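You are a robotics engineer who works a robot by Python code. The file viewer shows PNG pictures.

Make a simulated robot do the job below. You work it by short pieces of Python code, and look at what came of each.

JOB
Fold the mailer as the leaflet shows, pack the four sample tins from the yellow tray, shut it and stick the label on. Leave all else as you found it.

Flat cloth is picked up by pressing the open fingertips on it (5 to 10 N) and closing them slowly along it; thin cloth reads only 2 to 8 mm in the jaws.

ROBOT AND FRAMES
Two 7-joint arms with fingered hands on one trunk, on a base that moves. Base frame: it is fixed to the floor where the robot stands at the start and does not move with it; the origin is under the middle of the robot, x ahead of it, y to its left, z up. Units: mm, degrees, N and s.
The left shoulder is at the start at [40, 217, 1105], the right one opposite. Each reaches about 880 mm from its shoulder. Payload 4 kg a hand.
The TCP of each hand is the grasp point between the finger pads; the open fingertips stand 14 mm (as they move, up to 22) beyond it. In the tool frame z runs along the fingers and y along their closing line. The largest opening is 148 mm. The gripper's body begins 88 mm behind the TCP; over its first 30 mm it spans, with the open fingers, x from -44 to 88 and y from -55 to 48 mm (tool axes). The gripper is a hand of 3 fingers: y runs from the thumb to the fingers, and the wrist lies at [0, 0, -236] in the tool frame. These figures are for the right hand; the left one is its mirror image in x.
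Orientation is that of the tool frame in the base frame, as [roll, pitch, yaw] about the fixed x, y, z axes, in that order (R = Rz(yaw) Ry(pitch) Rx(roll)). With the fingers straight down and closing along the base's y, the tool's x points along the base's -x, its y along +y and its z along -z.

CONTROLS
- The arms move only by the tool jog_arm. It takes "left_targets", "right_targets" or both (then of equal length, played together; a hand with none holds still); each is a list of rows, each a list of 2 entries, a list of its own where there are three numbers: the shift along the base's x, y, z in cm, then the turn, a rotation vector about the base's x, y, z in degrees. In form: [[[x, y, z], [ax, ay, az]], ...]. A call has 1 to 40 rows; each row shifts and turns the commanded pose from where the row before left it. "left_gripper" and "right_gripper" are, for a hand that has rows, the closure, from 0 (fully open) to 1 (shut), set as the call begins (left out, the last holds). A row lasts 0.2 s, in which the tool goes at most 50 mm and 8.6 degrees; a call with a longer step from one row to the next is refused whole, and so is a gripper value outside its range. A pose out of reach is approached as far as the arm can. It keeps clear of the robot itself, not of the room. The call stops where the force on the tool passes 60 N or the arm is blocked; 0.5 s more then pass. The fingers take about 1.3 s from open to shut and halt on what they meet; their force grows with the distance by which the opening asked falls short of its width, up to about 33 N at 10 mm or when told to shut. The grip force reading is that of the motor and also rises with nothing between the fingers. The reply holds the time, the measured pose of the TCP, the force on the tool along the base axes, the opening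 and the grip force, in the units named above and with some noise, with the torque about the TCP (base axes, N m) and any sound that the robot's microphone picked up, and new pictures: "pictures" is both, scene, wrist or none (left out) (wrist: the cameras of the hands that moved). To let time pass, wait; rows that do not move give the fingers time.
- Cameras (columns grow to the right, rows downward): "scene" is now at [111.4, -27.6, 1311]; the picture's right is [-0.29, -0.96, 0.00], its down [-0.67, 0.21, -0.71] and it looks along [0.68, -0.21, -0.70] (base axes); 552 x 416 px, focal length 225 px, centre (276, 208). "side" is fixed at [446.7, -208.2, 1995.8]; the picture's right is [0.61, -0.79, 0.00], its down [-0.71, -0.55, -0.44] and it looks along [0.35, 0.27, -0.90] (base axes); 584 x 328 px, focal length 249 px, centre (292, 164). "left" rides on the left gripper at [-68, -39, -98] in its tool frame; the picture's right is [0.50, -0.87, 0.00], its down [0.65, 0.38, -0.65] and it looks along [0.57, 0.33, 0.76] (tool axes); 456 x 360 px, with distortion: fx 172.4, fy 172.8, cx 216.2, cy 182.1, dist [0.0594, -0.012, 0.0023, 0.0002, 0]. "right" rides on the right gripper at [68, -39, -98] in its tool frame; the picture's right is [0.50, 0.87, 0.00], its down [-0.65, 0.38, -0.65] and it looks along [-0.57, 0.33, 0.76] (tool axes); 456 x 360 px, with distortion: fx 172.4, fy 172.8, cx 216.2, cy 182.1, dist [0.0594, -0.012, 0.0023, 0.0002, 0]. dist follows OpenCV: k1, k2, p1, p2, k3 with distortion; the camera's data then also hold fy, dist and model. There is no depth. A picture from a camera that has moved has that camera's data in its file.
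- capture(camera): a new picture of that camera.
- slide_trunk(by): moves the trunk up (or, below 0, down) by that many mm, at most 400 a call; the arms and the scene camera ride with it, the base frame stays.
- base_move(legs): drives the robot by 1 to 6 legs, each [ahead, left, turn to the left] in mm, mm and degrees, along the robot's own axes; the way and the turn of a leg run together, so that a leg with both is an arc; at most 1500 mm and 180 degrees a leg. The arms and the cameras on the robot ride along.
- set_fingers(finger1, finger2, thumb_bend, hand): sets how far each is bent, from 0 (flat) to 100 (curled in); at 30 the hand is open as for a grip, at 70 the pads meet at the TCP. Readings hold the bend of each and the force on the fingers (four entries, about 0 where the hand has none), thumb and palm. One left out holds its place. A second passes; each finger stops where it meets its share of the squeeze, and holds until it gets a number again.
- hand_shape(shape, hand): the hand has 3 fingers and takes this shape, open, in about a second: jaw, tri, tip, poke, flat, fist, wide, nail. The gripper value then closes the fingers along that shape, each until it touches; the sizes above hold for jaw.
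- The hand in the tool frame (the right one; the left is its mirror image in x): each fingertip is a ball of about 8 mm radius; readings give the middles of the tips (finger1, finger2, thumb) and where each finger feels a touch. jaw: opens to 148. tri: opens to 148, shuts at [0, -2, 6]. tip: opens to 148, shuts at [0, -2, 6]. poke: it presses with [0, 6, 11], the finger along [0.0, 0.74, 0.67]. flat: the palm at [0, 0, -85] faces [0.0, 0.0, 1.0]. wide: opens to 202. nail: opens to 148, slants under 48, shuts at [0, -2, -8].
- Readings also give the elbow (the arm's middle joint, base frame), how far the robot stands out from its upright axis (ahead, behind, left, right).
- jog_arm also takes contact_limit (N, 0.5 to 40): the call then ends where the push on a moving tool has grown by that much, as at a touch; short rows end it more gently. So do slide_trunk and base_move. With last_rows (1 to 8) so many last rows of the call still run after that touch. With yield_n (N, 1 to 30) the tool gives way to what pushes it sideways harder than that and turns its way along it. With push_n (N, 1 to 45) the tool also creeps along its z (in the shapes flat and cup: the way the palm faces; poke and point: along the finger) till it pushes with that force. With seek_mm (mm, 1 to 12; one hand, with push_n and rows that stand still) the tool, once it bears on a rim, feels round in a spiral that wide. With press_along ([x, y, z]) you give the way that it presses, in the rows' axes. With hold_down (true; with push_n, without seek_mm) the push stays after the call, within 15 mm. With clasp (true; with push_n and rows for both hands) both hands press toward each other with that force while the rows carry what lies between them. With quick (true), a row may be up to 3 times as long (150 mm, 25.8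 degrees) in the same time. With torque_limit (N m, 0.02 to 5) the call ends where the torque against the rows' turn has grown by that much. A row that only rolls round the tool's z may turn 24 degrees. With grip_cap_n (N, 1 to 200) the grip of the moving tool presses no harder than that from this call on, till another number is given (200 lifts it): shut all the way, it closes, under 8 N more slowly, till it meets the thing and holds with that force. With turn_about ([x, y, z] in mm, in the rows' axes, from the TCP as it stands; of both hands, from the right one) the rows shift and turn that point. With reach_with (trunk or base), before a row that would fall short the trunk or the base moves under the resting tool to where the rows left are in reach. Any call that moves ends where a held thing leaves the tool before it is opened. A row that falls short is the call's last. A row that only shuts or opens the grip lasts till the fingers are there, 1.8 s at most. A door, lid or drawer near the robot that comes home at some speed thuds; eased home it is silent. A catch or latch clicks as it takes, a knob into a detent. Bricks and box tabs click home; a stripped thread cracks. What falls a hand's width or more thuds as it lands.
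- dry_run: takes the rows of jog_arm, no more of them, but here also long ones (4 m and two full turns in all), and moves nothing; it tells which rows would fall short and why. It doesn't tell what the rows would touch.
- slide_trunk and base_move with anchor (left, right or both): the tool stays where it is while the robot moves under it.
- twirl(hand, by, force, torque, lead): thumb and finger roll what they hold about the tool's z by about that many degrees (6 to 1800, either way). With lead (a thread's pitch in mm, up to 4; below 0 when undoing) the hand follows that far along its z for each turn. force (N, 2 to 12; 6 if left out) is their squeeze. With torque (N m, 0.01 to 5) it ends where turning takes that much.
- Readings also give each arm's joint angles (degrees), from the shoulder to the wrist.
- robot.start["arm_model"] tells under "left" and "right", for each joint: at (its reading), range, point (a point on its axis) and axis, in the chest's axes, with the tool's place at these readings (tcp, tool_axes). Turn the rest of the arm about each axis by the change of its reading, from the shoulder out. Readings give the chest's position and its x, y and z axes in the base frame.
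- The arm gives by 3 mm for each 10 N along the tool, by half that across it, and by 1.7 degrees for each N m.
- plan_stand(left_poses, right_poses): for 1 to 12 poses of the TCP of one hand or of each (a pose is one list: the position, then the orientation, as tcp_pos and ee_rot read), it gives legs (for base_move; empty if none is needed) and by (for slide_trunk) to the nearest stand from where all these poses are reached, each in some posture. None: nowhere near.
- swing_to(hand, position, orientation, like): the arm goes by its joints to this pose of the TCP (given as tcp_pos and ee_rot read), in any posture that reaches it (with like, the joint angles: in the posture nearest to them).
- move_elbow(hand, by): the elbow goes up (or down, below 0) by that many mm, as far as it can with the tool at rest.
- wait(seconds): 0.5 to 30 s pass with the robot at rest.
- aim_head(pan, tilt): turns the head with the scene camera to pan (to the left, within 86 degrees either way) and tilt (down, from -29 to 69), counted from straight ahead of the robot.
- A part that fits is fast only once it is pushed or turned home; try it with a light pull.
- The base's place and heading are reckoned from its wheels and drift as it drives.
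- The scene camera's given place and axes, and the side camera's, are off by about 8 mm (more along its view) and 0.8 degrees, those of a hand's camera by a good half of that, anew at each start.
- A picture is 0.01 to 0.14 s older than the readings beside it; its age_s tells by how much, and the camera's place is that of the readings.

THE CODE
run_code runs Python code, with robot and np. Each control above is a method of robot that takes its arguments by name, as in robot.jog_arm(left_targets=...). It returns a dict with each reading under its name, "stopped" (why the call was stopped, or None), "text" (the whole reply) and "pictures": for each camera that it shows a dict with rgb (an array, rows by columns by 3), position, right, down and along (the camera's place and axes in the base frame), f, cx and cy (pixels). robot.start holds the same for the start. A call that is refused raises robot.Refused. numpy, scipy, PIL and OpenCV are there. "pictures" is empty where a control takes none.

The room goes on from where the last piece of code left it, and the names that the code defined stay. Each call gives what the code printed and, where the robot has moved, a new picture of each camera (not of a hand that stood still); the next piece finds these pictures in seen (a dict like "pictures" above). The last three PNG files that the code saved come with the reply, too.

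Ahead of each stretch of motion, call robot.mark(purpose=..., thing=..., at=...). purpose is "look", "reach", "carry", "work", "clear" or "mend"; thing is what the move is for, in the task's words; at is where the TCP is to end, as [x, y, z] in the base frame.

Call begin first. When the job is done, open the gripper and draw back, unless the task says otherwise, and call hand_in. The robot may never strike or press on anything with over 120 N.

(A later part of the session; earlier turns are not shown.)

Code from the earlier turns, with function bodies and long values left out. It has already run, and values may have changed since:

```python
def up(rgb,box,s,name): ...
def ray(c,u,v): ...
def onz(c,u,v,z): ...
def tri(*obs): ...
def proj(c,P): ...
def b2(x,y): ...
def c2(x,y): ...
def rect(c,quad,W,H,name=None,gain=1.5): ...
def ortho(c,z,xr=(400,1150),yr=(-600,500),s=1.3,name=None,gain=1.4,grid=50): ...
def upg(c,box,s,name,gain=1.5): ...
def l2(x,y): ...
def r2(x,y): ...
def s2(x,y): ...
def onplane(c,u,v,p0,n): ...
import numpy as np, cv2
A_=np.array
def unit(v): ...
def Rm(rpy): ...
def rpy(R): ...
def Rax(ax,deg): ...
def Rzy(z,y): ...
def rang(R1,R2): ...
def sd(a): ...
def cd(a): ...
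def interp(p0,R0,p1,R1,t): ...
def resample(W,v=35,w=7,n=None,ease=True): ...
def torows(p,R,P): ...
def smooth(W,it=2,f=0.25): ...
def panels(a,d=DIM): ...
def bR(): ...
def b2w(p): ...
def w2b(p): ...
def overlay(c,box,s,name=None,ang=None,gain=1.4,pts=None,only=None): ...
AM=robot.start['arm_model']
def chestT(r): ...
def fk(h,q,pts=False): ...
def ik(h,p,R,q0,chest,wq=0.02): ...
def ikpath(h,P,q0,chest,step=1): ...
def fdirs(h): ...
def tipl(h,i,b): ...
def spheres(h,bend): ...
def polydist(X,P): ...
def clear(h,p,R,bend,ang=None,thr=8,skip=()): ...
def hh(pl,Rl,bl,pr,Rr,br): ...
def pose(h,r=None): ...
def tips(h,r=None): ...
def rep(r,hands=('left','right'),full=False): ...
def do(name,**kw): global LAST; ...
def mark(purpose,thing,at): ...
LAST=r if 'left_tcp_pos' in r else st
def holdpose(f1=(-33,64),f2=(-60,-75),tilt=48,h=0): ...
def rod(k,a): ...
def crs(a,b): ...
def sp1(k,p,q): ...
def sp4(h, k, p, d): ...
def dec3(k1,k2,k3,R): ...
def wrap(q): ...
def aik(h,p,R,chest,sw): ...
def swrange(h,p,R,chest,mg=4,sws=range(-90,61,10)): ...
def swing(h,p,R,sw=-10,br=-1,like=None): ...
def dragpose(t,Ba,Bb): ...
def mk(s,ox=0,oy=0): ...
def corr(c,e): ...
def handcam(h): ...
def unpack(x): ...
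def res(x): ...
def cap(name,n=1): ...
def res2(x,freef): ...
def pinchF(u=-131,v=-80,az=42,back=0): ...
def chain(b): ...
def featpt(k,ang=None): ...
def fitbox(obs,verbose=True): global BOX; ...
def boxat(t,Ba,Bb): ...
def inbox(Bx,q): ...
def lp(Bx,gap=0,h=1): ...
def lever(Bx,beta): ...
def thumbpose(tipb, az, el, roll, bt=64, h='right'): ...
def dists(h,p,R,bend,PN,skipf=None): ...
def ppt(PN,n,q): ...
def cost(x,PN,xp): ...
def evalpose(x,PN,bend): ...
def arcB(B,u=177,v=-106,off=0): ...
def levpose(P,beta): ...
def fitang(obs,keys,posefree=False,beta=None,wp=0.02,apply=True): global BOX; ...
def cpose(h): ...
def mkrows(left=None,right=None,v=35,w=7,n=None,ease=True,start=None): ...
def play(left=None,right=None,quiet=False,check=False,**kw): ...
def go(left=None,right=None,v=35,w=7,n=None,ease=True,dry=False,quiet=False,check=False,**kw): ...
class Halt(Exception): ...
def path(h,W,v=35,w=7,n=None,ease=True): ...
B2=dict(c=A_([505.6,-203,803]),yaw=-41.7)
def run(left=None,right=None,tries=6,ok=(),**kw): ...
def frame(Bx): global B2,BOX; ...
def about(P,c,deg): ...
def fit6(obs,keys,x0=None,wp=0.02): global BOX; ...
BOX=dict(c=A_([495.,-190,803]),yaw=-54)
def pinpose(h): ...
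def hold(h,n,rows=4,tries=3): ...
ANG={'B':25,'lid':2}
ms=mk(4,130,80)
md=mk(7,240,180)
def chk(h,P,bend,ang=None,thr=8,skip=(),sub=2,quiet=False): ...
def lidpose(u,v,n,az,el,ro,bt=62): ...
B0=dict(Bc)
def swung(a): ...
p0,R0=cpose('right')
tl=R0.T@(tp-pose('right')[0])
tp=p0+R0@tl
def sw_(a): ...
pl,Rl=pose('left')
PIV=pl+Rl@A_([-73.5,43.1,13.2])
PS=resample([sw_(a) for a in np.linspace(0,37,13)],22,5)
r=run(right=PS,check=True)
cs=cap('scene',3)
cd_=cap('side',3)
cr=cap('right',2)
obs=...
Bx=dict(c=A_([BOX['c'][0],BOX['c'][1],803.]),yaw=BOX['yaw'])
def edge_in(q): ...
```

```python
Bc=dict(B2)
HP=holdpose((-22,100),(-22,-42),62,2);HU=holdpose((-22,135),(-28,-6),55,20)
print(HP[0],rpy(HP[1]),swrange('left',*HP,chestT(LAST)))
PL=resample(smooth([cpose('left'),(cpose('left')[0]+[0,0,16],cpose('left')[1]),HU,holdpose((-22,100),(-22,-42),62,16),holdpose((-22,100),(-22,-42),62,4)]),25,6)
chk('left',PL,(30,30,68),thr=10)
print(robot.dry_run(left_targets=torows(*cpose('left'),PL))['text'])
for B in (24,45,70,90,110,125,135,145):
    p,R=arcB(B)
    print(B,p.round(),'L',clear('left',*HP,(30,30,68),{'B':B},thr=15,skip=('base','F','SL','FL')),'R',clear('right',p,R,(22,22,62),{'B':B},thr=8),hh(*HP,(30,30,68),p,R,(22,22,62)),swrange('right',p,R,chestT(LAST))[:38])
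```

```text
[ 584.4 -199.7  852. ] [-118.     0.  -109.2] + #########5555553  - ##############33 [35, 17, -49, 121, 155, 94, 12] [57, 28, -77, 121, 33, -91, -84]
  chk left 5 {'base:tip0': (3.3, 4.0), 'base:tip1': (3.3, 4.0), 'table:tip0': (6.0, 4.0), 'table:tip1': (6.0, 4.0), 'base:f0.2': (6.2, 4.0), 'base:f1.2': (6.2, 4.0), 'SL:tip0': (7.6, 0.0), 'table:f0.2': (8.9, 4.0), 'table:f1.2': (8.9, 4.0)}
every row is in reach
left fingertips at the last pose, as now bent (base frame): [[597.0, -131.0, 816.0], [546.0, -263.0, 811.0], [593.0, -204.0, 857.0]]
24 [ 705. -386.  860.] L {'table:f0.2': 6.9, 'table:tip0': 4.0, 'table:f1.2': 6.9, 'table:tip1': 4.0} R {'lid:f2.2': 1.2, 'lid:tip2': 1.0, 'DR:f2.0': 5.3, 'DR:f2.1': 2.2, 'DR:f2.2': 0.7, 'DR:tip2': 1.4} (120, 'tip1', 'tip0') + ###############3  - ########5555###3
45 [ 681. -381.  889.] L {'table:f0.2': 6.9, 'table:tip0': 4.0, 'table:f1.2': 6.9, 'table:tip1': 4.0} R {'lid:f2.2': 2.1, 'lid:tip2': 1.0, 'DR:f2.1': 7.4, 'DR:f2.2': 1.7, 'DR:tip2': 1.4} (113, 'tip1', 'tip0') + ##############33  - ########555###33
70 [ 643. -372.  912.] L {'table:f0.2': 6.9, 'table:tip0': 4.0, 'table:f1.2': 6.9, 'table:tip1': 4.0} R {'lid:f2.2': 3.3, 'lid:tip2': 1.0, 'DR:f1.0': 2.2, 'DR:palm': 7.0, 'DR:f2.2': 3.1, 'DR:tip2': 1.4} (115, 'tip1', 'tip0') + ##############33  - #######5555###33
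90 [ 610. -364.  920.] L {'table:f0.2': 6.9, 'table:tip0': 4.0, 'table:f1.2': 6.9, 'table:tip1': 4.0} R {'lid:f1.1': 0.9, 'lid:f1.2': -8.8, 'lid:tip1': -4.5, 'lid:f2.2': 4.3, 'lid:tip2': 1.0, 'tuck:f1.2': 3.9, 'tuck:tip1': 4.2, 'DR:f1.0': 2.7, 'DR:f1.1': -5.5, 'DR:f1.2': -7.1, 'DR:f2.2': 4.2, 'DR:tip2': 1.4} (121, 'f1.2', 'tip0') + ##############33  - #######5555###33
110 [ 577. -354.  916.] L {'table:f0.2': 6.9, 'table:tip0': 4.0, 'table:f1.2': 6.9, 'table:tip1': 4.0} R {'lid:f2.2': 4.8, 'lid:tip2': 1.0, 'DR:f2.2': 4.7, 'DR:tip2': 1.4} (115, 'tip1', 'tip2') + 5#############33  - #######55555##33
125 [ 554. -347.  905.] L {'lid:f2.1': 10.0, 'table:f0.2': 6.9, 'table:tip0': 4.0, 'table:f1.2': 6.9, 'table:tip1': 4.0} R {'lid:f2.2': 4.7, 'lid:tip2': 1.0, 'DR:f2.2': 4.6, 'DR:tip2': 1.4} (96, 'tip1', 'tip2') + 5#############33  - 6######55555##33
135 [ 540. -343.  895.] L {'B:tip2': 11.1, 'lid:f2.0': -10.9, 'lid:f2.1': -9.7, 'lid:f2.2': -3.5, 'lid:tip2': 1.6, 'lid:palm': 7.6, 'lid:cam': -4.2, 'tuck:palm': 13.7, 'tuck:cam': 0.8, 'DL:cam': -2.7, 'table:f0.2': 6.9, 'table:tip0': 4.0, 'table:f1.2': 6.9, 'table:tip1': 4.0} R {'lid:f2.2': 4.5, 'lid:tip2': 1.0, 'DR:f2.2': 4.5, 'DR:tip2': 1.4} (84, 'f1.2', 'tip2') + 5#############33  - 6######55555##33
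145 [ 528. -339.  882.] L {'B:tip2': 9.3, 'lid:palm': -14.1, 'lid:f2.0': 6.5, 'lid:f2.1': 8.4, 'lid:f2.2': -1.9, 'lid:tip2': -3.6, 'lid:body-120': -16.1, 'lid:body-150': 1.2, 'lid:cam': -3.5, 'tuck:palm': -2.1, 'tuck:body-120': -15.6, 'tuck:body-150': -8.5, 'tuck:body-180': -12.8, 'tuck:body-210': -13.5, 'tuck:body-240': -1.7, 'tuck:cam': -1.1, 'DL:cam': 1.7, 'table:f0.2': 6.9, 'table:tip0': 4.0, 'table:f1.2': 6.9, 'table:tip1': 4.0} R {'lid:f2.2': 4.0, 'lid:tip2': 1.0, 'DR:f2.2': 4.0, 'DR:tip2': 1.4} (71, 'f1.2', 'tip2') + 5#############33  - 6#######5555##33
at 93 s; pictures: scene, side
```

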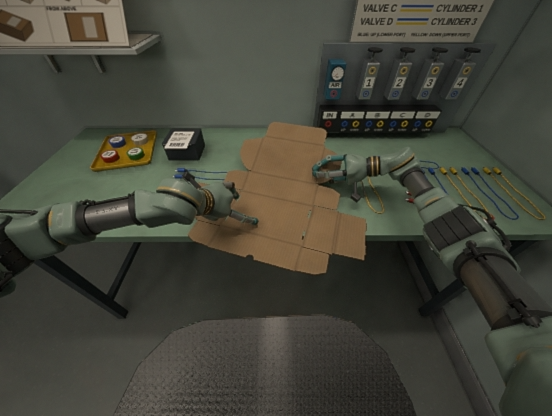

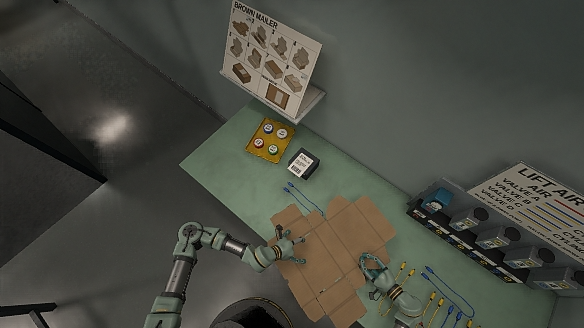

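```python
print(AM['left']['range'],AM['right']['range'])
for tilt in (62,70,76):
    HP=holdpose((-22,100),(-22,-42),tilt,2)
    print(tilt,swrange('left',*HP,chestT(LAST)))
    for bt in (68,85):
        print('   ',bt,[ (B,min([99]+list(clear('left',*HP,(30,30,bt),{'B':B},thr=40,skip=('base','F','SL','FL','IL')).items()),key=lambda x:99 if x==99 or 'table' in x[0] else x[1])) for B in (125,132,138)])
SCH=A_([[24,94,19,-12],[35,93,18,-24],[55,92,17,-44],[80,92,16,-68],[100,92,16,-87],[120,92,17,-105],[140,92,19,-122]])
def arcB(B,u=179,v=-104,off=0,bt=64):
    az,el,ro=[np.interp(B,SCH[:,0],SCH[:,i]) for i in (1,2,3)]
    return thumbpose(ppt(panels({'B':B}),'lid',[u,v,-9.5-off]),az,el,ro,bt)
HP=holdpose((-22,100),(-22,-42),70,2)
for B in (24,35,55,80,100,120,130,138):
    p,R=arcB(B)
    print(B,p.round(),clear('right',p,R,(58,58,64),{'B':B},thr=8),hh(*HP,(30,30,68),p,R,(58,58,64)),swrange('right',p,R,chestT(LAST))[:70])
```

```text
[[-66.0, 170.0], [-23.0, 147.0], [-147.0, 147.0], [2.0, 144.0], [-164.0, 164.0], [-164.0, 164.0], [-172.0, 172.0]] [[-66.0, 170.0], [-23.0, 147.0], [-147.0, 147.0], [2.0, 144.0], [-164.0, 164.0], [-164.0, 164.0], [-172.0, 172.0]]
62 + #########5555553  - ##############33 [35, 17, -49, 121, 155, 94, 12] [57, 28, -77, 121, 33, -91, -84]
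    68 [(125, ('lid:f2.1', 10.0)), (132, ('lid:f2.1', -7.8)), (138, ('lid:cam', -15.1))]
    85 [(125, ('lid:f2.1', 10.9)), (132, ('lid:f2.1', -6.8)), (138, ('lid:cam', -15.1))]
70 + ##############33  - ##############33 [53, 29, -79, 122, 147, 87, 48] [53, 29, -79, 122, 18, -87, -82]
    68 [(125, ('lid:tip2', 21.2)), (132, ('lid:f2.1', 3.0)), (138, ('lid:f2.1', -9.0))]
    85 [(125, ('lid:f2.1', 22.5)), (132, ('lid:f2.1', 3.9)), (138, ('lid:f2.1', -7.8))]
76 + ##############33  - ##############33 [50, 30, -81, 122, 139, 83, 53] [50, 30, -81, 122, 7, -83, -80]
    68 [(125, ('lid:tip2', 24.6)), (132, ('lid:f2.1', 11.7)), (138, ('lid:f2.1', -5.1))]
    85 [(125, ('lid:f2.1', 31.7)), (132, ('lid:f2.1', 12.6)), (138, ('lid:f2.1', -4.1))]
24 [ 708. -387.  857.] {'lid:tip1': 7.9, 'lid:f2.2': 0.8, 'lid:tip2': 0.5, 'DR:f2.0': 7.7, 'DR:f2.1': 4.7, 'DR:f2.2': 0.8, 'DR:tip2': 1.7} (162, 'tip1', 'tip0') + ###############3  - #######5555####3 [68, 28, -63, 32, -65, 85, 51] 
35 [ 696. -383.  874.] {'lid:f2.2': 1.1, 'lid:tip2': 0.5, 'DR:f2.1': 6.3, 'DR:f2.2': 1.1, 'DR:tip2': 1.7} (154, 'tip1', 'tip0') + ###############3  - ########555####3 [65, 33, -62, 46, -63, 77, 48] 
55 [ 669. -375.  898.] {'lid:f2.2': 1.6, 'lid:tip2': 0.5, 'DR:f2.2': 1.6, 'DR:tip2': 1.7} (138, 'tip1', 'tip0') + ##############33  - ########555###33 [62, 40, -60, 64, -63, 67, 40] 
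80 [ 626. -363.  912.] {'lid:f2.2': 2.4, 'lid:tip2': 0.5, 'DR:f2.2': 2.3, 'DR:tip2': 1.7} (115, 'tip1', 'tip0') + ##############33  - #########5557733 [57, 46, -56, 80, -64, 59, 26] 
100 [ 591. -353.  909.] {'lid:f2.2': 2.9, 'lid:tip2': 0.5, 'DR:f1.0': 4.5, 'DR:f2.2': 2.9, 'DR:tip2': 1.7} (94, 'tip1', 'tip0') + ##############33  - #########557##33 [52, 49, -53, 90, -67, 53, 15] 
120 [ 558. -343.  895.] {'lid:f1.2': 7.7, 'lid:f2.2': 3.4, 'lid:tip2': 0.5, 'DR:f1.0': -2.6, 'DR:f1.1': 4.4, 'DR:f1.2': 6.7, 'DR:f2.2': 3.4, 'DR:tip2': 1.7} (75, 'tip1', 'tip0') + ##############33  - #########755##33 [46, 51, -50, 99, -72, 50, 3] [
130 [ 544. -339.  883.] {'lid:f1.2': 6.3, 'lid:f2.2': 3.6, 'lid:tip2': 0.5, 'DR:f1.0': -7.6, 'DR:f1.1': 0.4, 'DR:f1.2': 4.4, 'DR:f2.2': 3.6, 'DR:tip2': 1.7} (68, 'tip1', 'tip0') + #############333  - #########755#333 [37, 46, -36, 102, -87, 58, -1]
138 [ 534. -336.  872.] {'lid:f1.2': 5.2, 'lid:tip1': 7.6, 'lid:f2.2': 3.8, 'lid:tip2': 0.5, 'DR:f1.0': -10.4, 'DR:f1.1': -2.8, 'DR:f1.2': 2.6, 'DR:f2.2': 3.8, 'DR:tip2': 1.7} (63, 'tip1', 'tip0') + #############333  - ########7755#333 [35, 46, -36, 103, -89, 58, -7]
at 93 s; pictures: none, as the robot has not moved
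```

```python
SCH=A_([[24,94,19,-12],[35,93,18,-24],[55,92,17,-44],[80,90,16,-70],[100,87,16,-91],[120,82,16,-113],[140,77,16,-134]])
for B in (100,120,130,138):
    p,R=arcB(B);print(B,p.round(),clear('right',p,R,(58,58,64),{'B':B},thr=8),swrange('right',p,R,chestT(LAST))[:70])
TL=73
PL=resample(smooth([cpose('left'),(cpose('left')[0]+[0,0,16],cpose('left')[1]),holdpose((-22,135),(-28,-6),60,22),holdpose((-22,100),(-22,-42),TL,16),holdpose((-22,100),(-22,-42),TL,5)]),25,6)
chk('left',PL,(30,30,68),thr=6)
mark('reach','mailer base',PL[-1][0])
r=run(left=PL,check=True)
```

```text
100 [ 591. -351.  908.] {'lid:f2.2': 2.5, 'lid:tip2': 0.5, 'DR:f2.2': 2.4, 'DR:tip2': 1.7} + ##############33  - ##########5###33 [49, 50, -52, 96, -72, 46, 20] 
120 [ 558. -340.  892.] {'lid:f2.2': 2.6, 'lid:tip2': 0.5, 'DR:f2.2': 2.6, 'DR:tip2': 1.7} + #############333  - #########75##333 [34, 47, -35, 108, -95, 46, 16]
130 [ 545. -336.  880.] {'lid:f2.2': 2.7, 'lid:tip2': 0.5, 'DR:f2.2': 2.7, 'DR:tip2': 1.7} + #############333  - ##########5##333 [29, 47, -34, 112, -102, 43, 13
138 [ 535. -333.  869.] {'lid:f2.2': 2.8, 'lid:tip2': 0.5, 'DR:f2.2': 2.8, 'DR:tip2': 1.7} + #############333  - #############333 [26, 47, -33, 115, -108, 41, 9]
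  chk left 6 {'base:tip0': (4.3, 5.0), 'base:tip1': (4.3, 5.0)}
t 94.0 stopped: stopped in row 3 (left hand): the held thing left the tool; the commanded pose is now the measured one
  left p [602.8, -134.3, 849.8] rot [-131.3, -2.6, -112.5] F [0.5, -0.3, 0.8] T [0.03, 0.01, -0.03] w 70.6 gf 0.6 bend [31.0, 30.0, 69.0] ff [0.9, 0.0, 0.0, 0.0, 0.0, 0.1]
    q [71.1, 39.1, -83.8, 116.6, 53.3, -74.5, -94.0] elbow [345.7, 203.6, 1010.5] tips(box) [[-28.7, 165.8, 10.4], [-40.1, 26.2, 15.0], [0.2, 96.2, 51.5]]
  >> left_touch: [[-73.1, 46.4, 12.5], -, -]
  >> right_touch: [[2.5, -2.1, 10.3], -, [0.4, -8.2, 8.8]]
  >> left joints allow a turn about the tool's z of: [130.0, -300.0]
  >> stopped in row 3 (left hand): the held thing left the tool; the commanded pose is now the measured one
t 95.7 stopped: None
  left p [577.5, -195.6, 855.9] rot [-107.4, 0.3, -108.9] F [0.3, 1.1, 0.4] T [-0.01, -0.01, -0.02] w 70.7 gf 0.1 bend [31.0, 30.0, 69.0] ff [0.1, 0.0, 0.1, 0.0, 0.1, 0.0]
    q [55.0, 30.1, -83.8, 122.4, 13.2, -86.8, -76.7] elbow [331.1, 155.2, 917.5] tips(box) [[-21.4, 100.3, 14.6], [-23.1, -39.8, 10.9], [-6.4, 30.5, 62.3]]
  >> right_touch: [[2.4, -2.5, 10.3], -, [1.1, -7.9, 7.8]]
  >> left joints allow a turn about the tool's z of: [160.0, -150.0]
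   cmd-meas left [-0.3 -1.6  1.1] 0.6
at 96 s; pictures: scene, left, side
```

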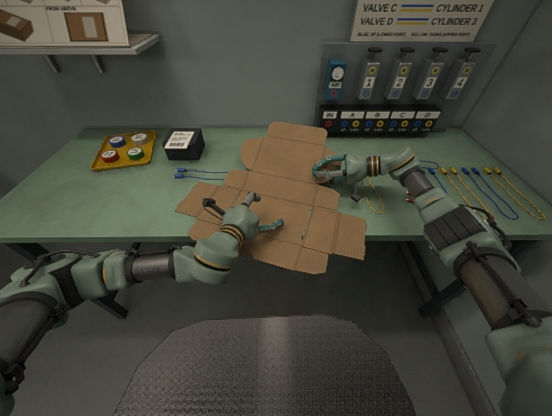

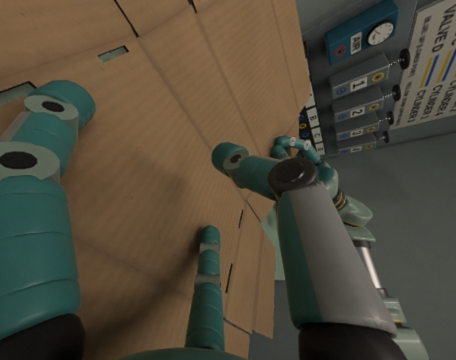

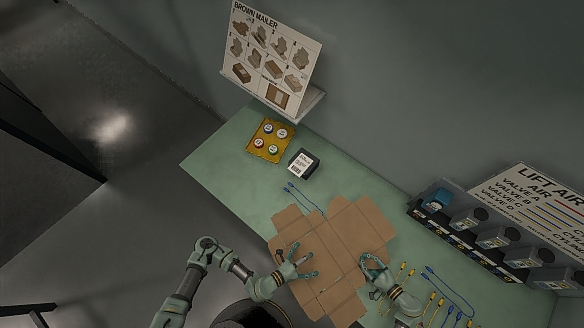

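```python
mark('work','mailer base',pose('left')[0]-[0,0,6])
r=hold('left',22,rows=5)
r=do('set_fingers',finger1=58,finger2=58,thumb_bend=65,hand='right');rep(r)
cs=cap('scene',3);cr=cap('right',2)
overlay(cs,(130,80,430,330),4,'a.png');overlay(cr,(0,0,456,360),2.5,'c.png')
```

```text
t 97.0 stopped: None
  left p [575.7, -195.4, 845.0] rot [-106.9, 0.0, -109.0] F [-6.0, 2.9, 15.4] T [-0.09, 0.25, -0.13] w 67.9 gf 7.8 bend [33.0, 32.0, 68.0] ff [6.5, 9.4, 0.0, 0.1, 0.0, 0.1]
    q [53.7, 30.3, -84.6, 121.0, 10.1, -84.5, -76.1] elbow [327.3, 156.7, 909.3] tips(box) [[-20.7, 99.5, 8.8], [-20.6, -40.7, 8.4], [-8.3, 30.1, 51.5]]
  >> left_mean force: [-3.0, 1.24, 8.38]
  >> left_still pressing with: 22
  >> left_touch: [[-72.8, 39.3, 13.6], [74.3, 39.7, 14.0], -]
  >> right_mean force: [1.08, -0.13, 0.14]
  >> right_touch: [[2.8, -2.7, 9.8], -, [0.6, -8.2, 7.9]]
  >> left joints allow a turn about the tool's z of: [160.0, -150.0]
t 98.3 stopped: None
  left p [575.9, -196.1, 841.3] rot [-106.7, -0.1, -109.1] F [-6.0, 3.5, 19.2] T [-0.15, 0.25, -0.03] w 66.0 gf 10.4 bend [33.0, 32.0, 68.0] ff [8.6, 11.2, 0.0, 0.0, 0.0, 0.0]
    q [53.4, 30.3, -84.8, 120.5, 9.1, -83.8, -75.9] elbow [321.1, 157.4, 910.4] tips(box) [[-18.6, 100.4, 6.9], [-17.8, -41.7, 7.0], [-7.9, 29.5, 47.8]]
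  right p [713.5, -390.1, 855.1] rot [109.3, 8.6, 165.1] F [0.6, 0.2, -0.1] T [0.0, 0.0, 0.01] w 28.5 gf 0.1 bend [57.0, 57.0, 65.0] ff [0.1, 0.0, 0.1, 0.0, 0.2, 0.0]
    q [62.7, 25.6, -43.0, 34.1, -85.3, 86.5, 58.3] elbow [366.4, -574.9, 971.3] tips(box) [[145.9, -99.5, 60.7], [199.9, -95.9, 68.9], [179.4, -107.7, 34.0]]
  >> left_mean force: [-6.15, 2.77, 17.91]
  >> left_still pressing with: 22
  >> left_touch: [[-72.3, 34.7, 14.7], [74.9, 36.8, 15.1], -]
  >> right_mean force: [0.38, -0.16, 0.29]
at 98 s; pictures: scene, right, left, side, a.png, c.png
```

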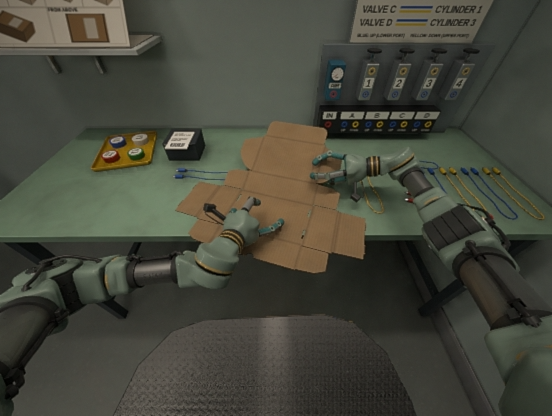

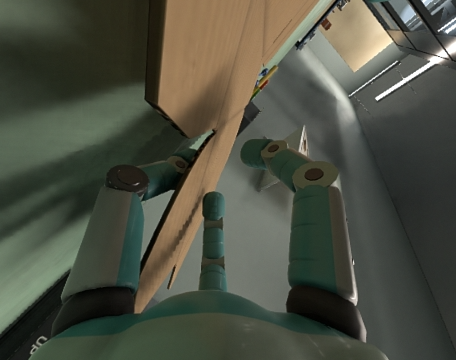

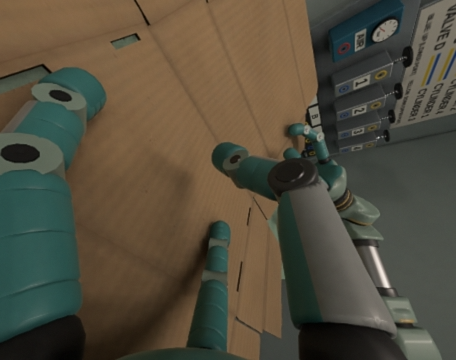

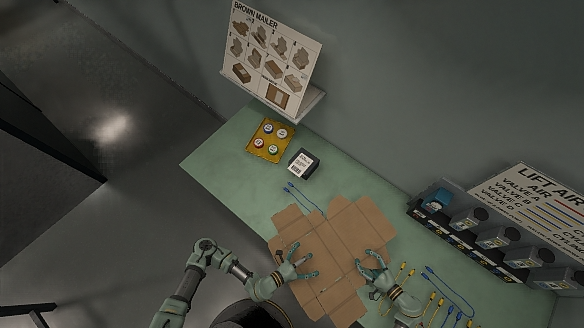

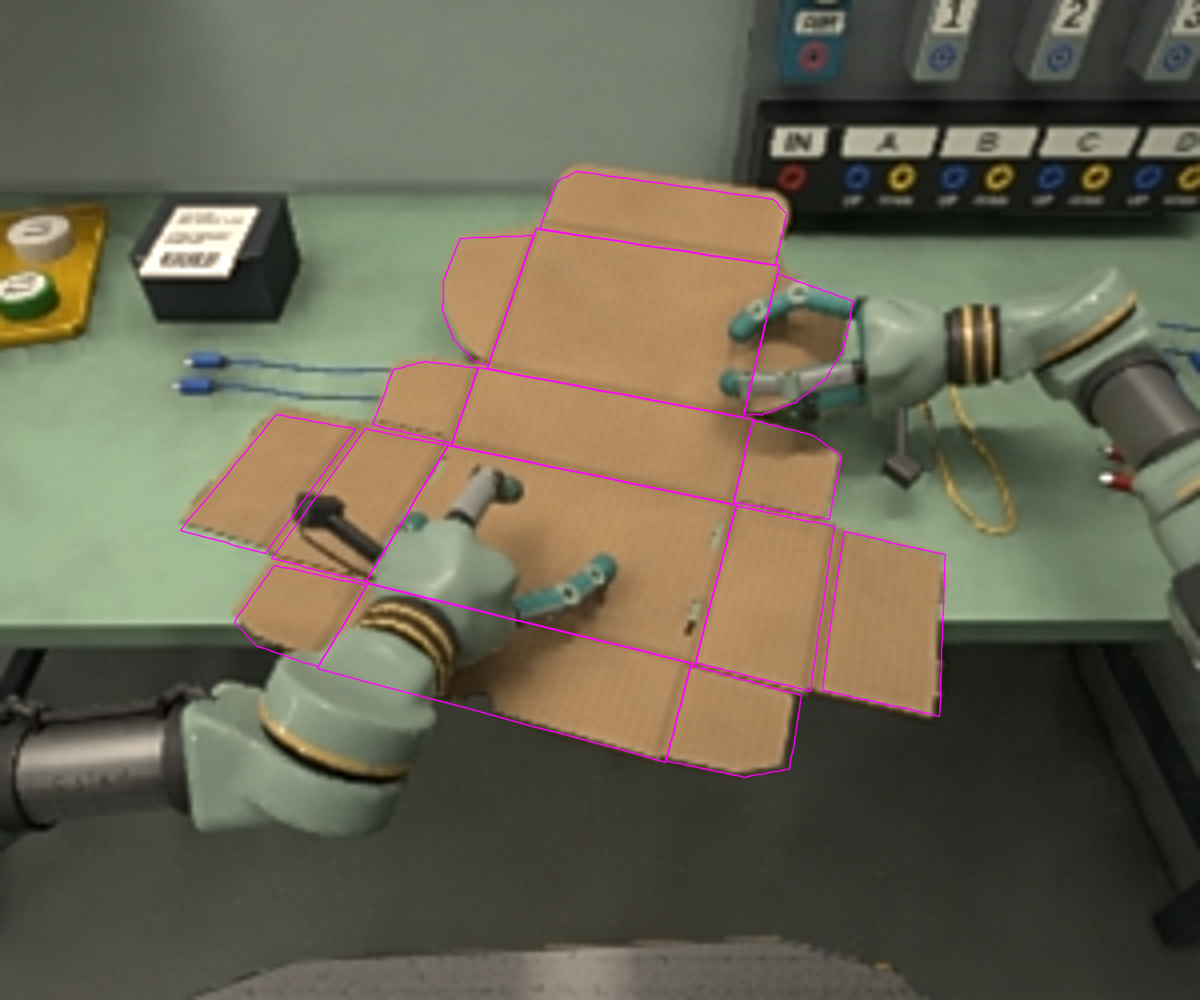

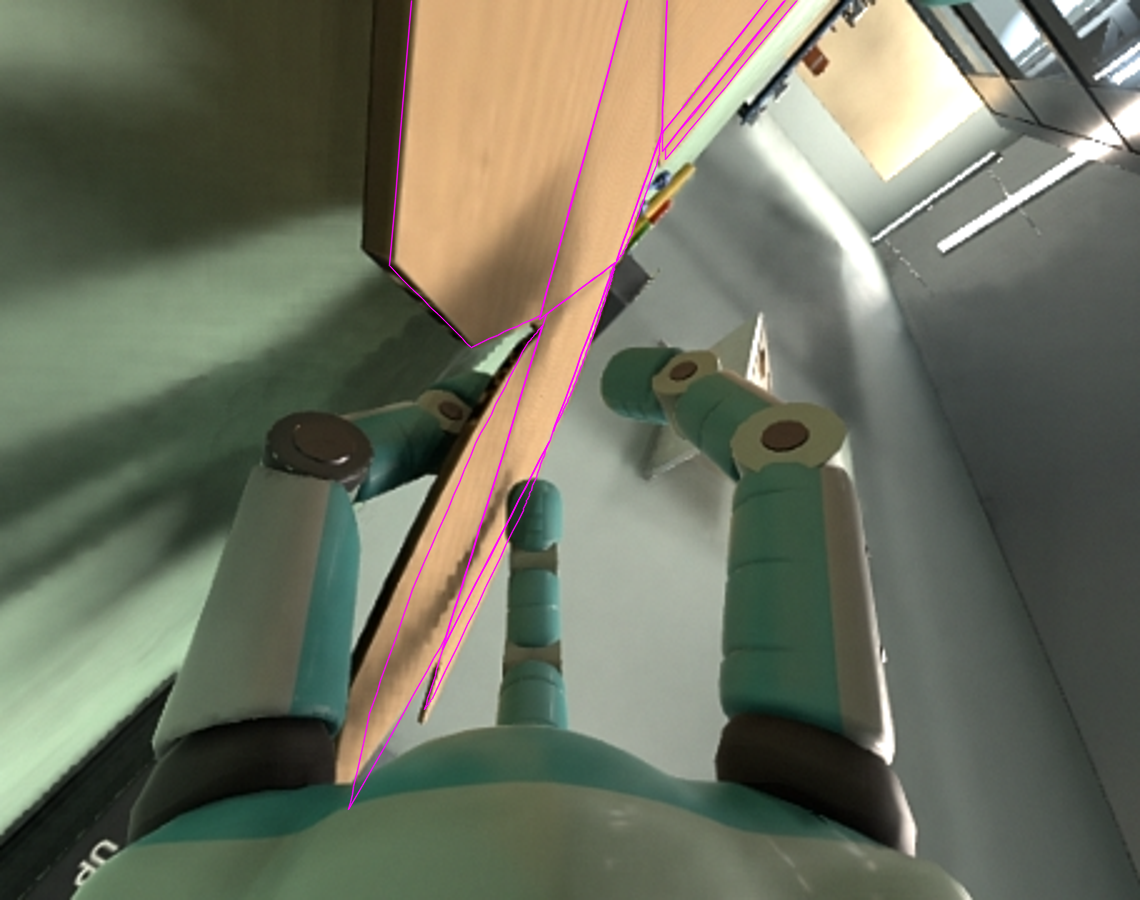

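```python
def fold_path(Bs,**kw): return [arcB(B,v=-101,bt=65,**kw) for B in Bs]
P=path('right',fold_path(np.arange(28,86,4.)),v=14,w=6.5)
mark('work','mailer back wall',P[-1][0])
r=run(right=P,check=True);rep(r,['left'])
ANG.update({'B':84,'lid':0})
cs=cap('scene',3);cd_=cap('side',3);cr=cap('right',2)
overlay(cs,(130,80,430,330),4,'a.png');overlay(cd_,(240,180,400,328),7,'b.png');overlay(cr,(0,0,456,360),2.5,'c.png')
```

```text
t 101.3 stopped: None
  right p [620.1, -358.2, 912.7] rot [136.1, 67.6, -155.9] F [2.2, -0.9, 0.2] T [-0.02, -0.02, 0.0] w 31.4 gf 1.1 bend [57.0, 57.0, 60.0] ff [0.1, 0.0, 0.1, 0.0, 2.4, 0.0]
    q [45.5, 39.5, -34.8, 84.5, -86.7, 66.1, 30.2] elbow [283.8, -657.6, 918.1] tips(box) [[54.8, -109.0, 86.1], [70.1, -95.2, 136.8], [97.9, -108.5, 103.4]]
  >> left_still pressing with: 22
  >> left_touch: [[-72.5, 35.0, 15.1], [74.9, 35.9, 15.5], -]
  >> right_touch: [-, -, [0.7, -15.1, 1.6]]
  >> right joints allow a turn about the tool's z of: [140.0, -200.0]
   cmd-meas right [ 1.6  0.6 -1.4] 0.2
t 101.3 stopped: None
  left p [575.7, -195.3, 842.6] rot [-106.5, -0.2, -109.2] F [-6.9, 3.0, 21.8] T [-0.14, 0.3, -0.15] w 65.9 gf 10.2 bend [34.0, 33.0, 68.0] ff [8.8, 12.0, 0.1, 0.0, 0.1, 0.0]
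    q [53.4, 30.4, -85.0, 120.3, 8.7, -83.3, -75.9] elbow [321.1, 157.4, 910.4] tips(box) [[-18.4, 100.7, 9.8], [-18.3, -40.4, 10.1], [-8.4, 30.2, 49.1]]
  >> left_still pressing with: 22
  >> left_touch: [[-72.5, 35.0, 15.1], [74.9, 35.9, 15.5], -]
  >> right_touch: [-, -, [0.7, -15.1, 1.6]]
  >> right joints allow a turn about the tool's z of: [140.0, -200.0]
at 102 s; pictures: scene, right, side, a.png, b.png, c.png
```

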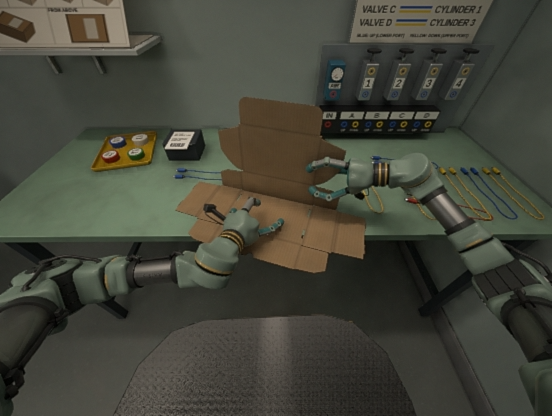

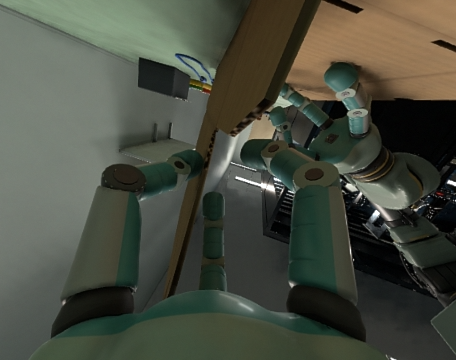

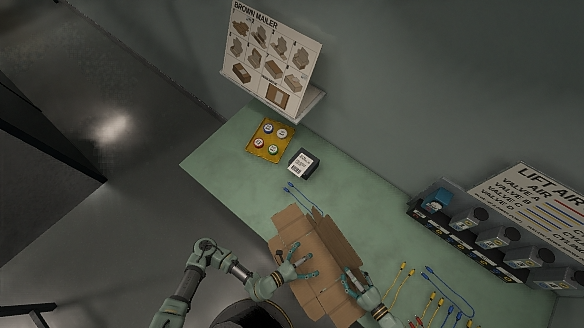

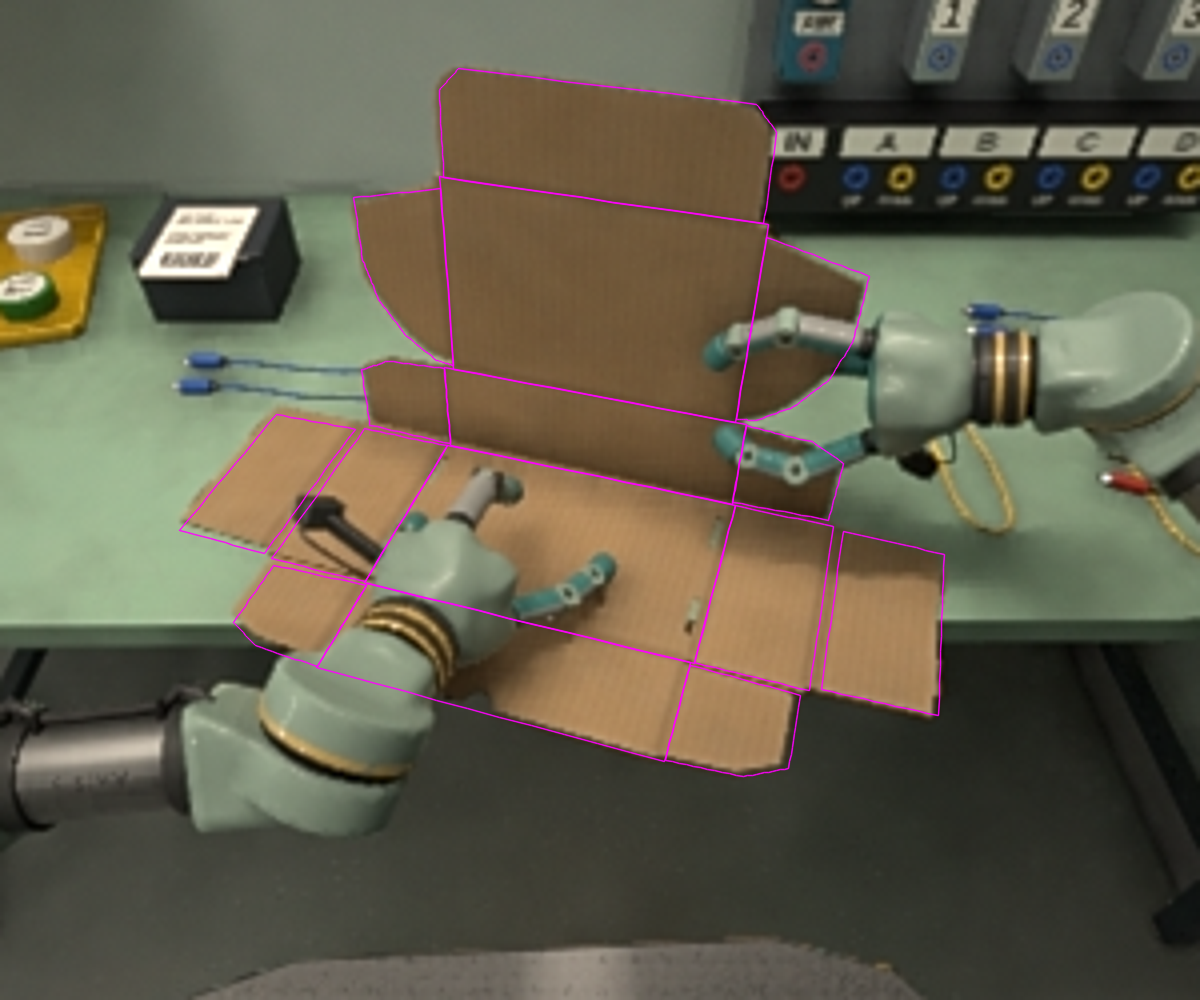

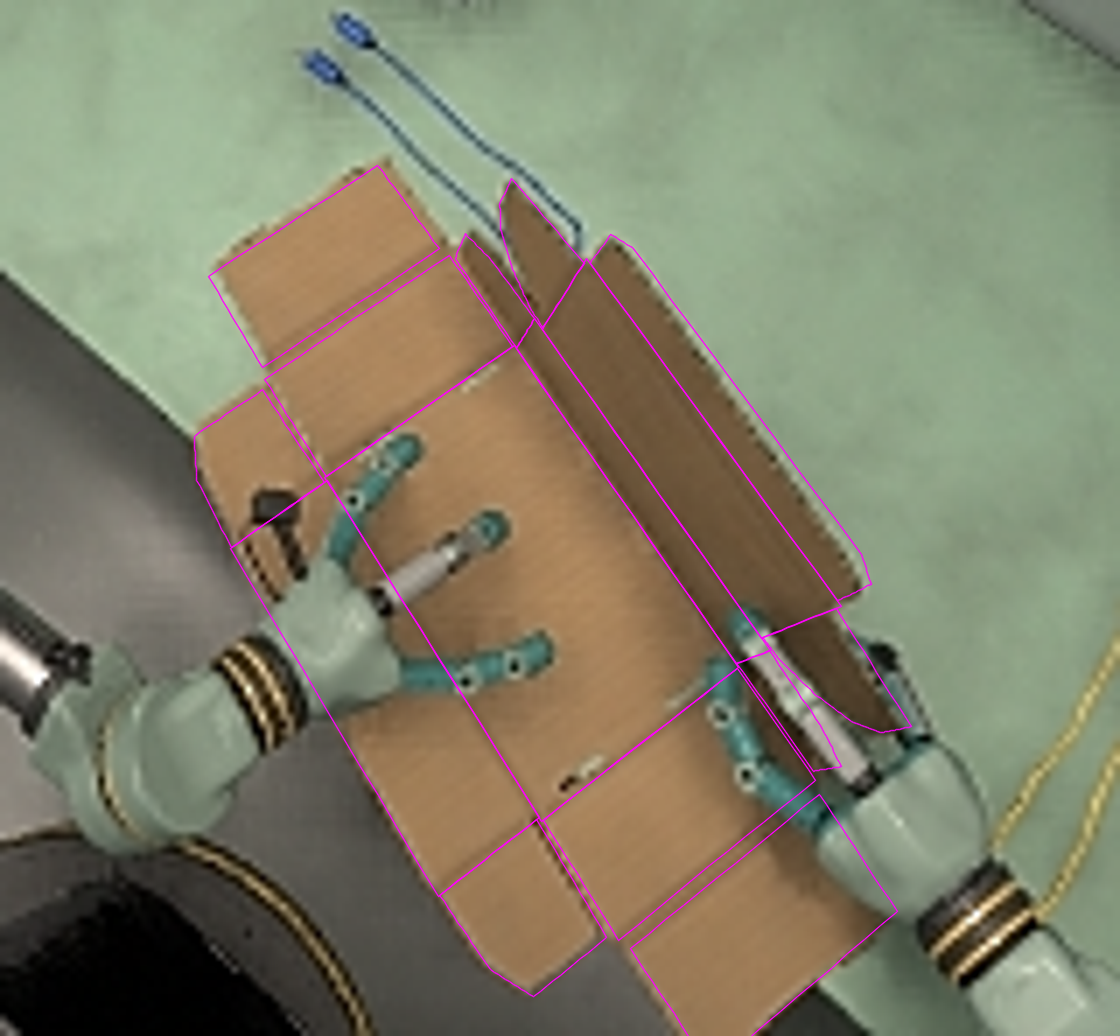

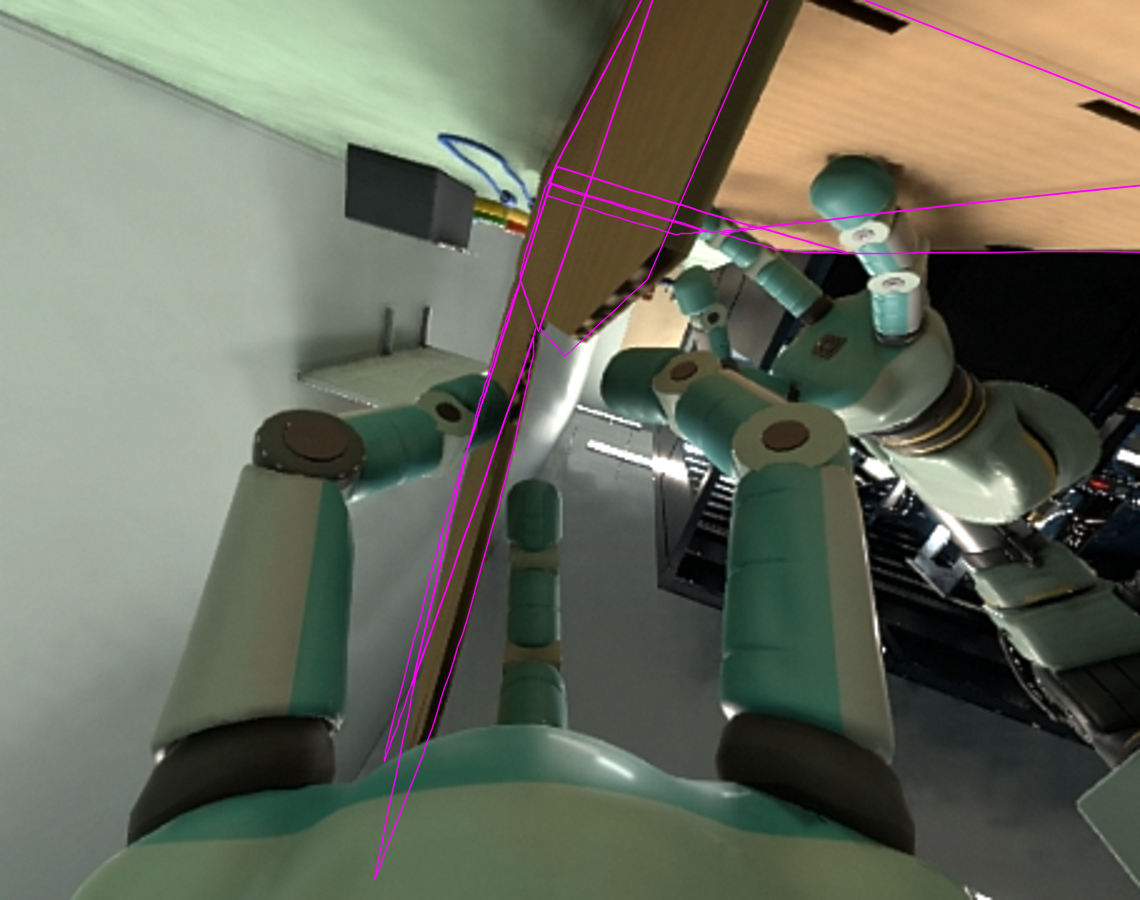

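```python
print([(B,{k:v for k,v in clear('left',*pose('left'),(33,32,68),{'B':B},thr=14,skip=('base','F','SL','FL','IL')).items() if 'table' not in k}) for B in (128,131,134)])
P=path('right',fold_path(np.arange(88,131,3.)),v=14,w=6.5)
mark('work','mailer back wall',P[-1][0])
r=run(right=P+[P[-1]]*2,check=True);rep(r,['left'])
ANG.update({'B':130,'lid':0})
cs=cap('scene',3);cd_=cap('side',3);cr=cap('right',2)
overlay(cs,(130,80,430,330),4,'a.png');overlay(cd_,(240,180,400,328),7,'b.png');overlay(cr,(0,0,456,360),2.5,'c.png')
```

```text
[(128, {}), (131, {}), (134, {'lid:f2.1': 11.6})]
t 104.3 stopped: None
  right p [546.7, -333.2, 881.9] rot [-117.3, 53.6, -52.1] F [1.9, -1.0, 0.7] T [0.02, 0.02, 0.0] w 25.0 gf 1.2 bend [57.0, 57.0, 66.0] ff [0.0, 0.0, 0.0, 0.0, 1.4, 0.0]
    q [29.1, 45.1, -32.6, 111.1, -103.5, 45.1, 12.1] elbow [209.5, -684.1, 881.5] tips(box) [[1.9, -112.6, 46.1], [-25.3, -95.5, 90.4], [11.9, -105.0, 84.6]]
  >> left_mean force: [-6.09, 3.22, 20.97]
  >> left_still pressing with: 22
  >> left_touch: [[-72.9, 35.6, 15.2], [75.7, 35.1, 15.2], -]
  >> right_mean force: [1.6, -0.94, 0.38]
  >> right_touch: [-, -, [0.7, -5.7, 4.8]]
  >> right joints allow a turn about the tool's z of: [200.0, -180.0]
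   cmd-meas right [ 0.6  0.1 -1.3] 0.4
t 104.3 stopped: None
  left p [575.7, -195.3, 842.4] rot [-106.5, -0.2, -109.3] F [-7.1, 3.1, 21.0] T [-0.08, 0.23, -0.14] w 65.9 gf 11.1 bend [34.0, 33.0, 68.0] ff [9.1, 11.9, 0.0, 0.1, 0.0, 0.0]
    q [53.4, 30.4, -85.0, 120.1, 8.7, -83.1, -75.9] elbow [321.1, 157.4, 910.4] tips(box) [[-18.3, 100.7, 9.6], [-18.4, -40.4, 9.9], [-8.4, 30.2, 48.9]]
  >> left_mean force: [-6.09, 3.22, 20.97]
  >> left_still pressing with: 22
  >> left_touch: [[-72.9, 35.6, 15.2], [75.7, 35.1, 15.2], -]
  >> right_mean force: [1.6, -0.94, 0.38]
  >> right_touch: [-, -, [0.7, -5.7, 4.8]]
  >> right joints allow a turn about the tool's z of: [200.0, -180.0]
at 104 s; pictures: scene, right, side, a.png, b.png, c.png
```

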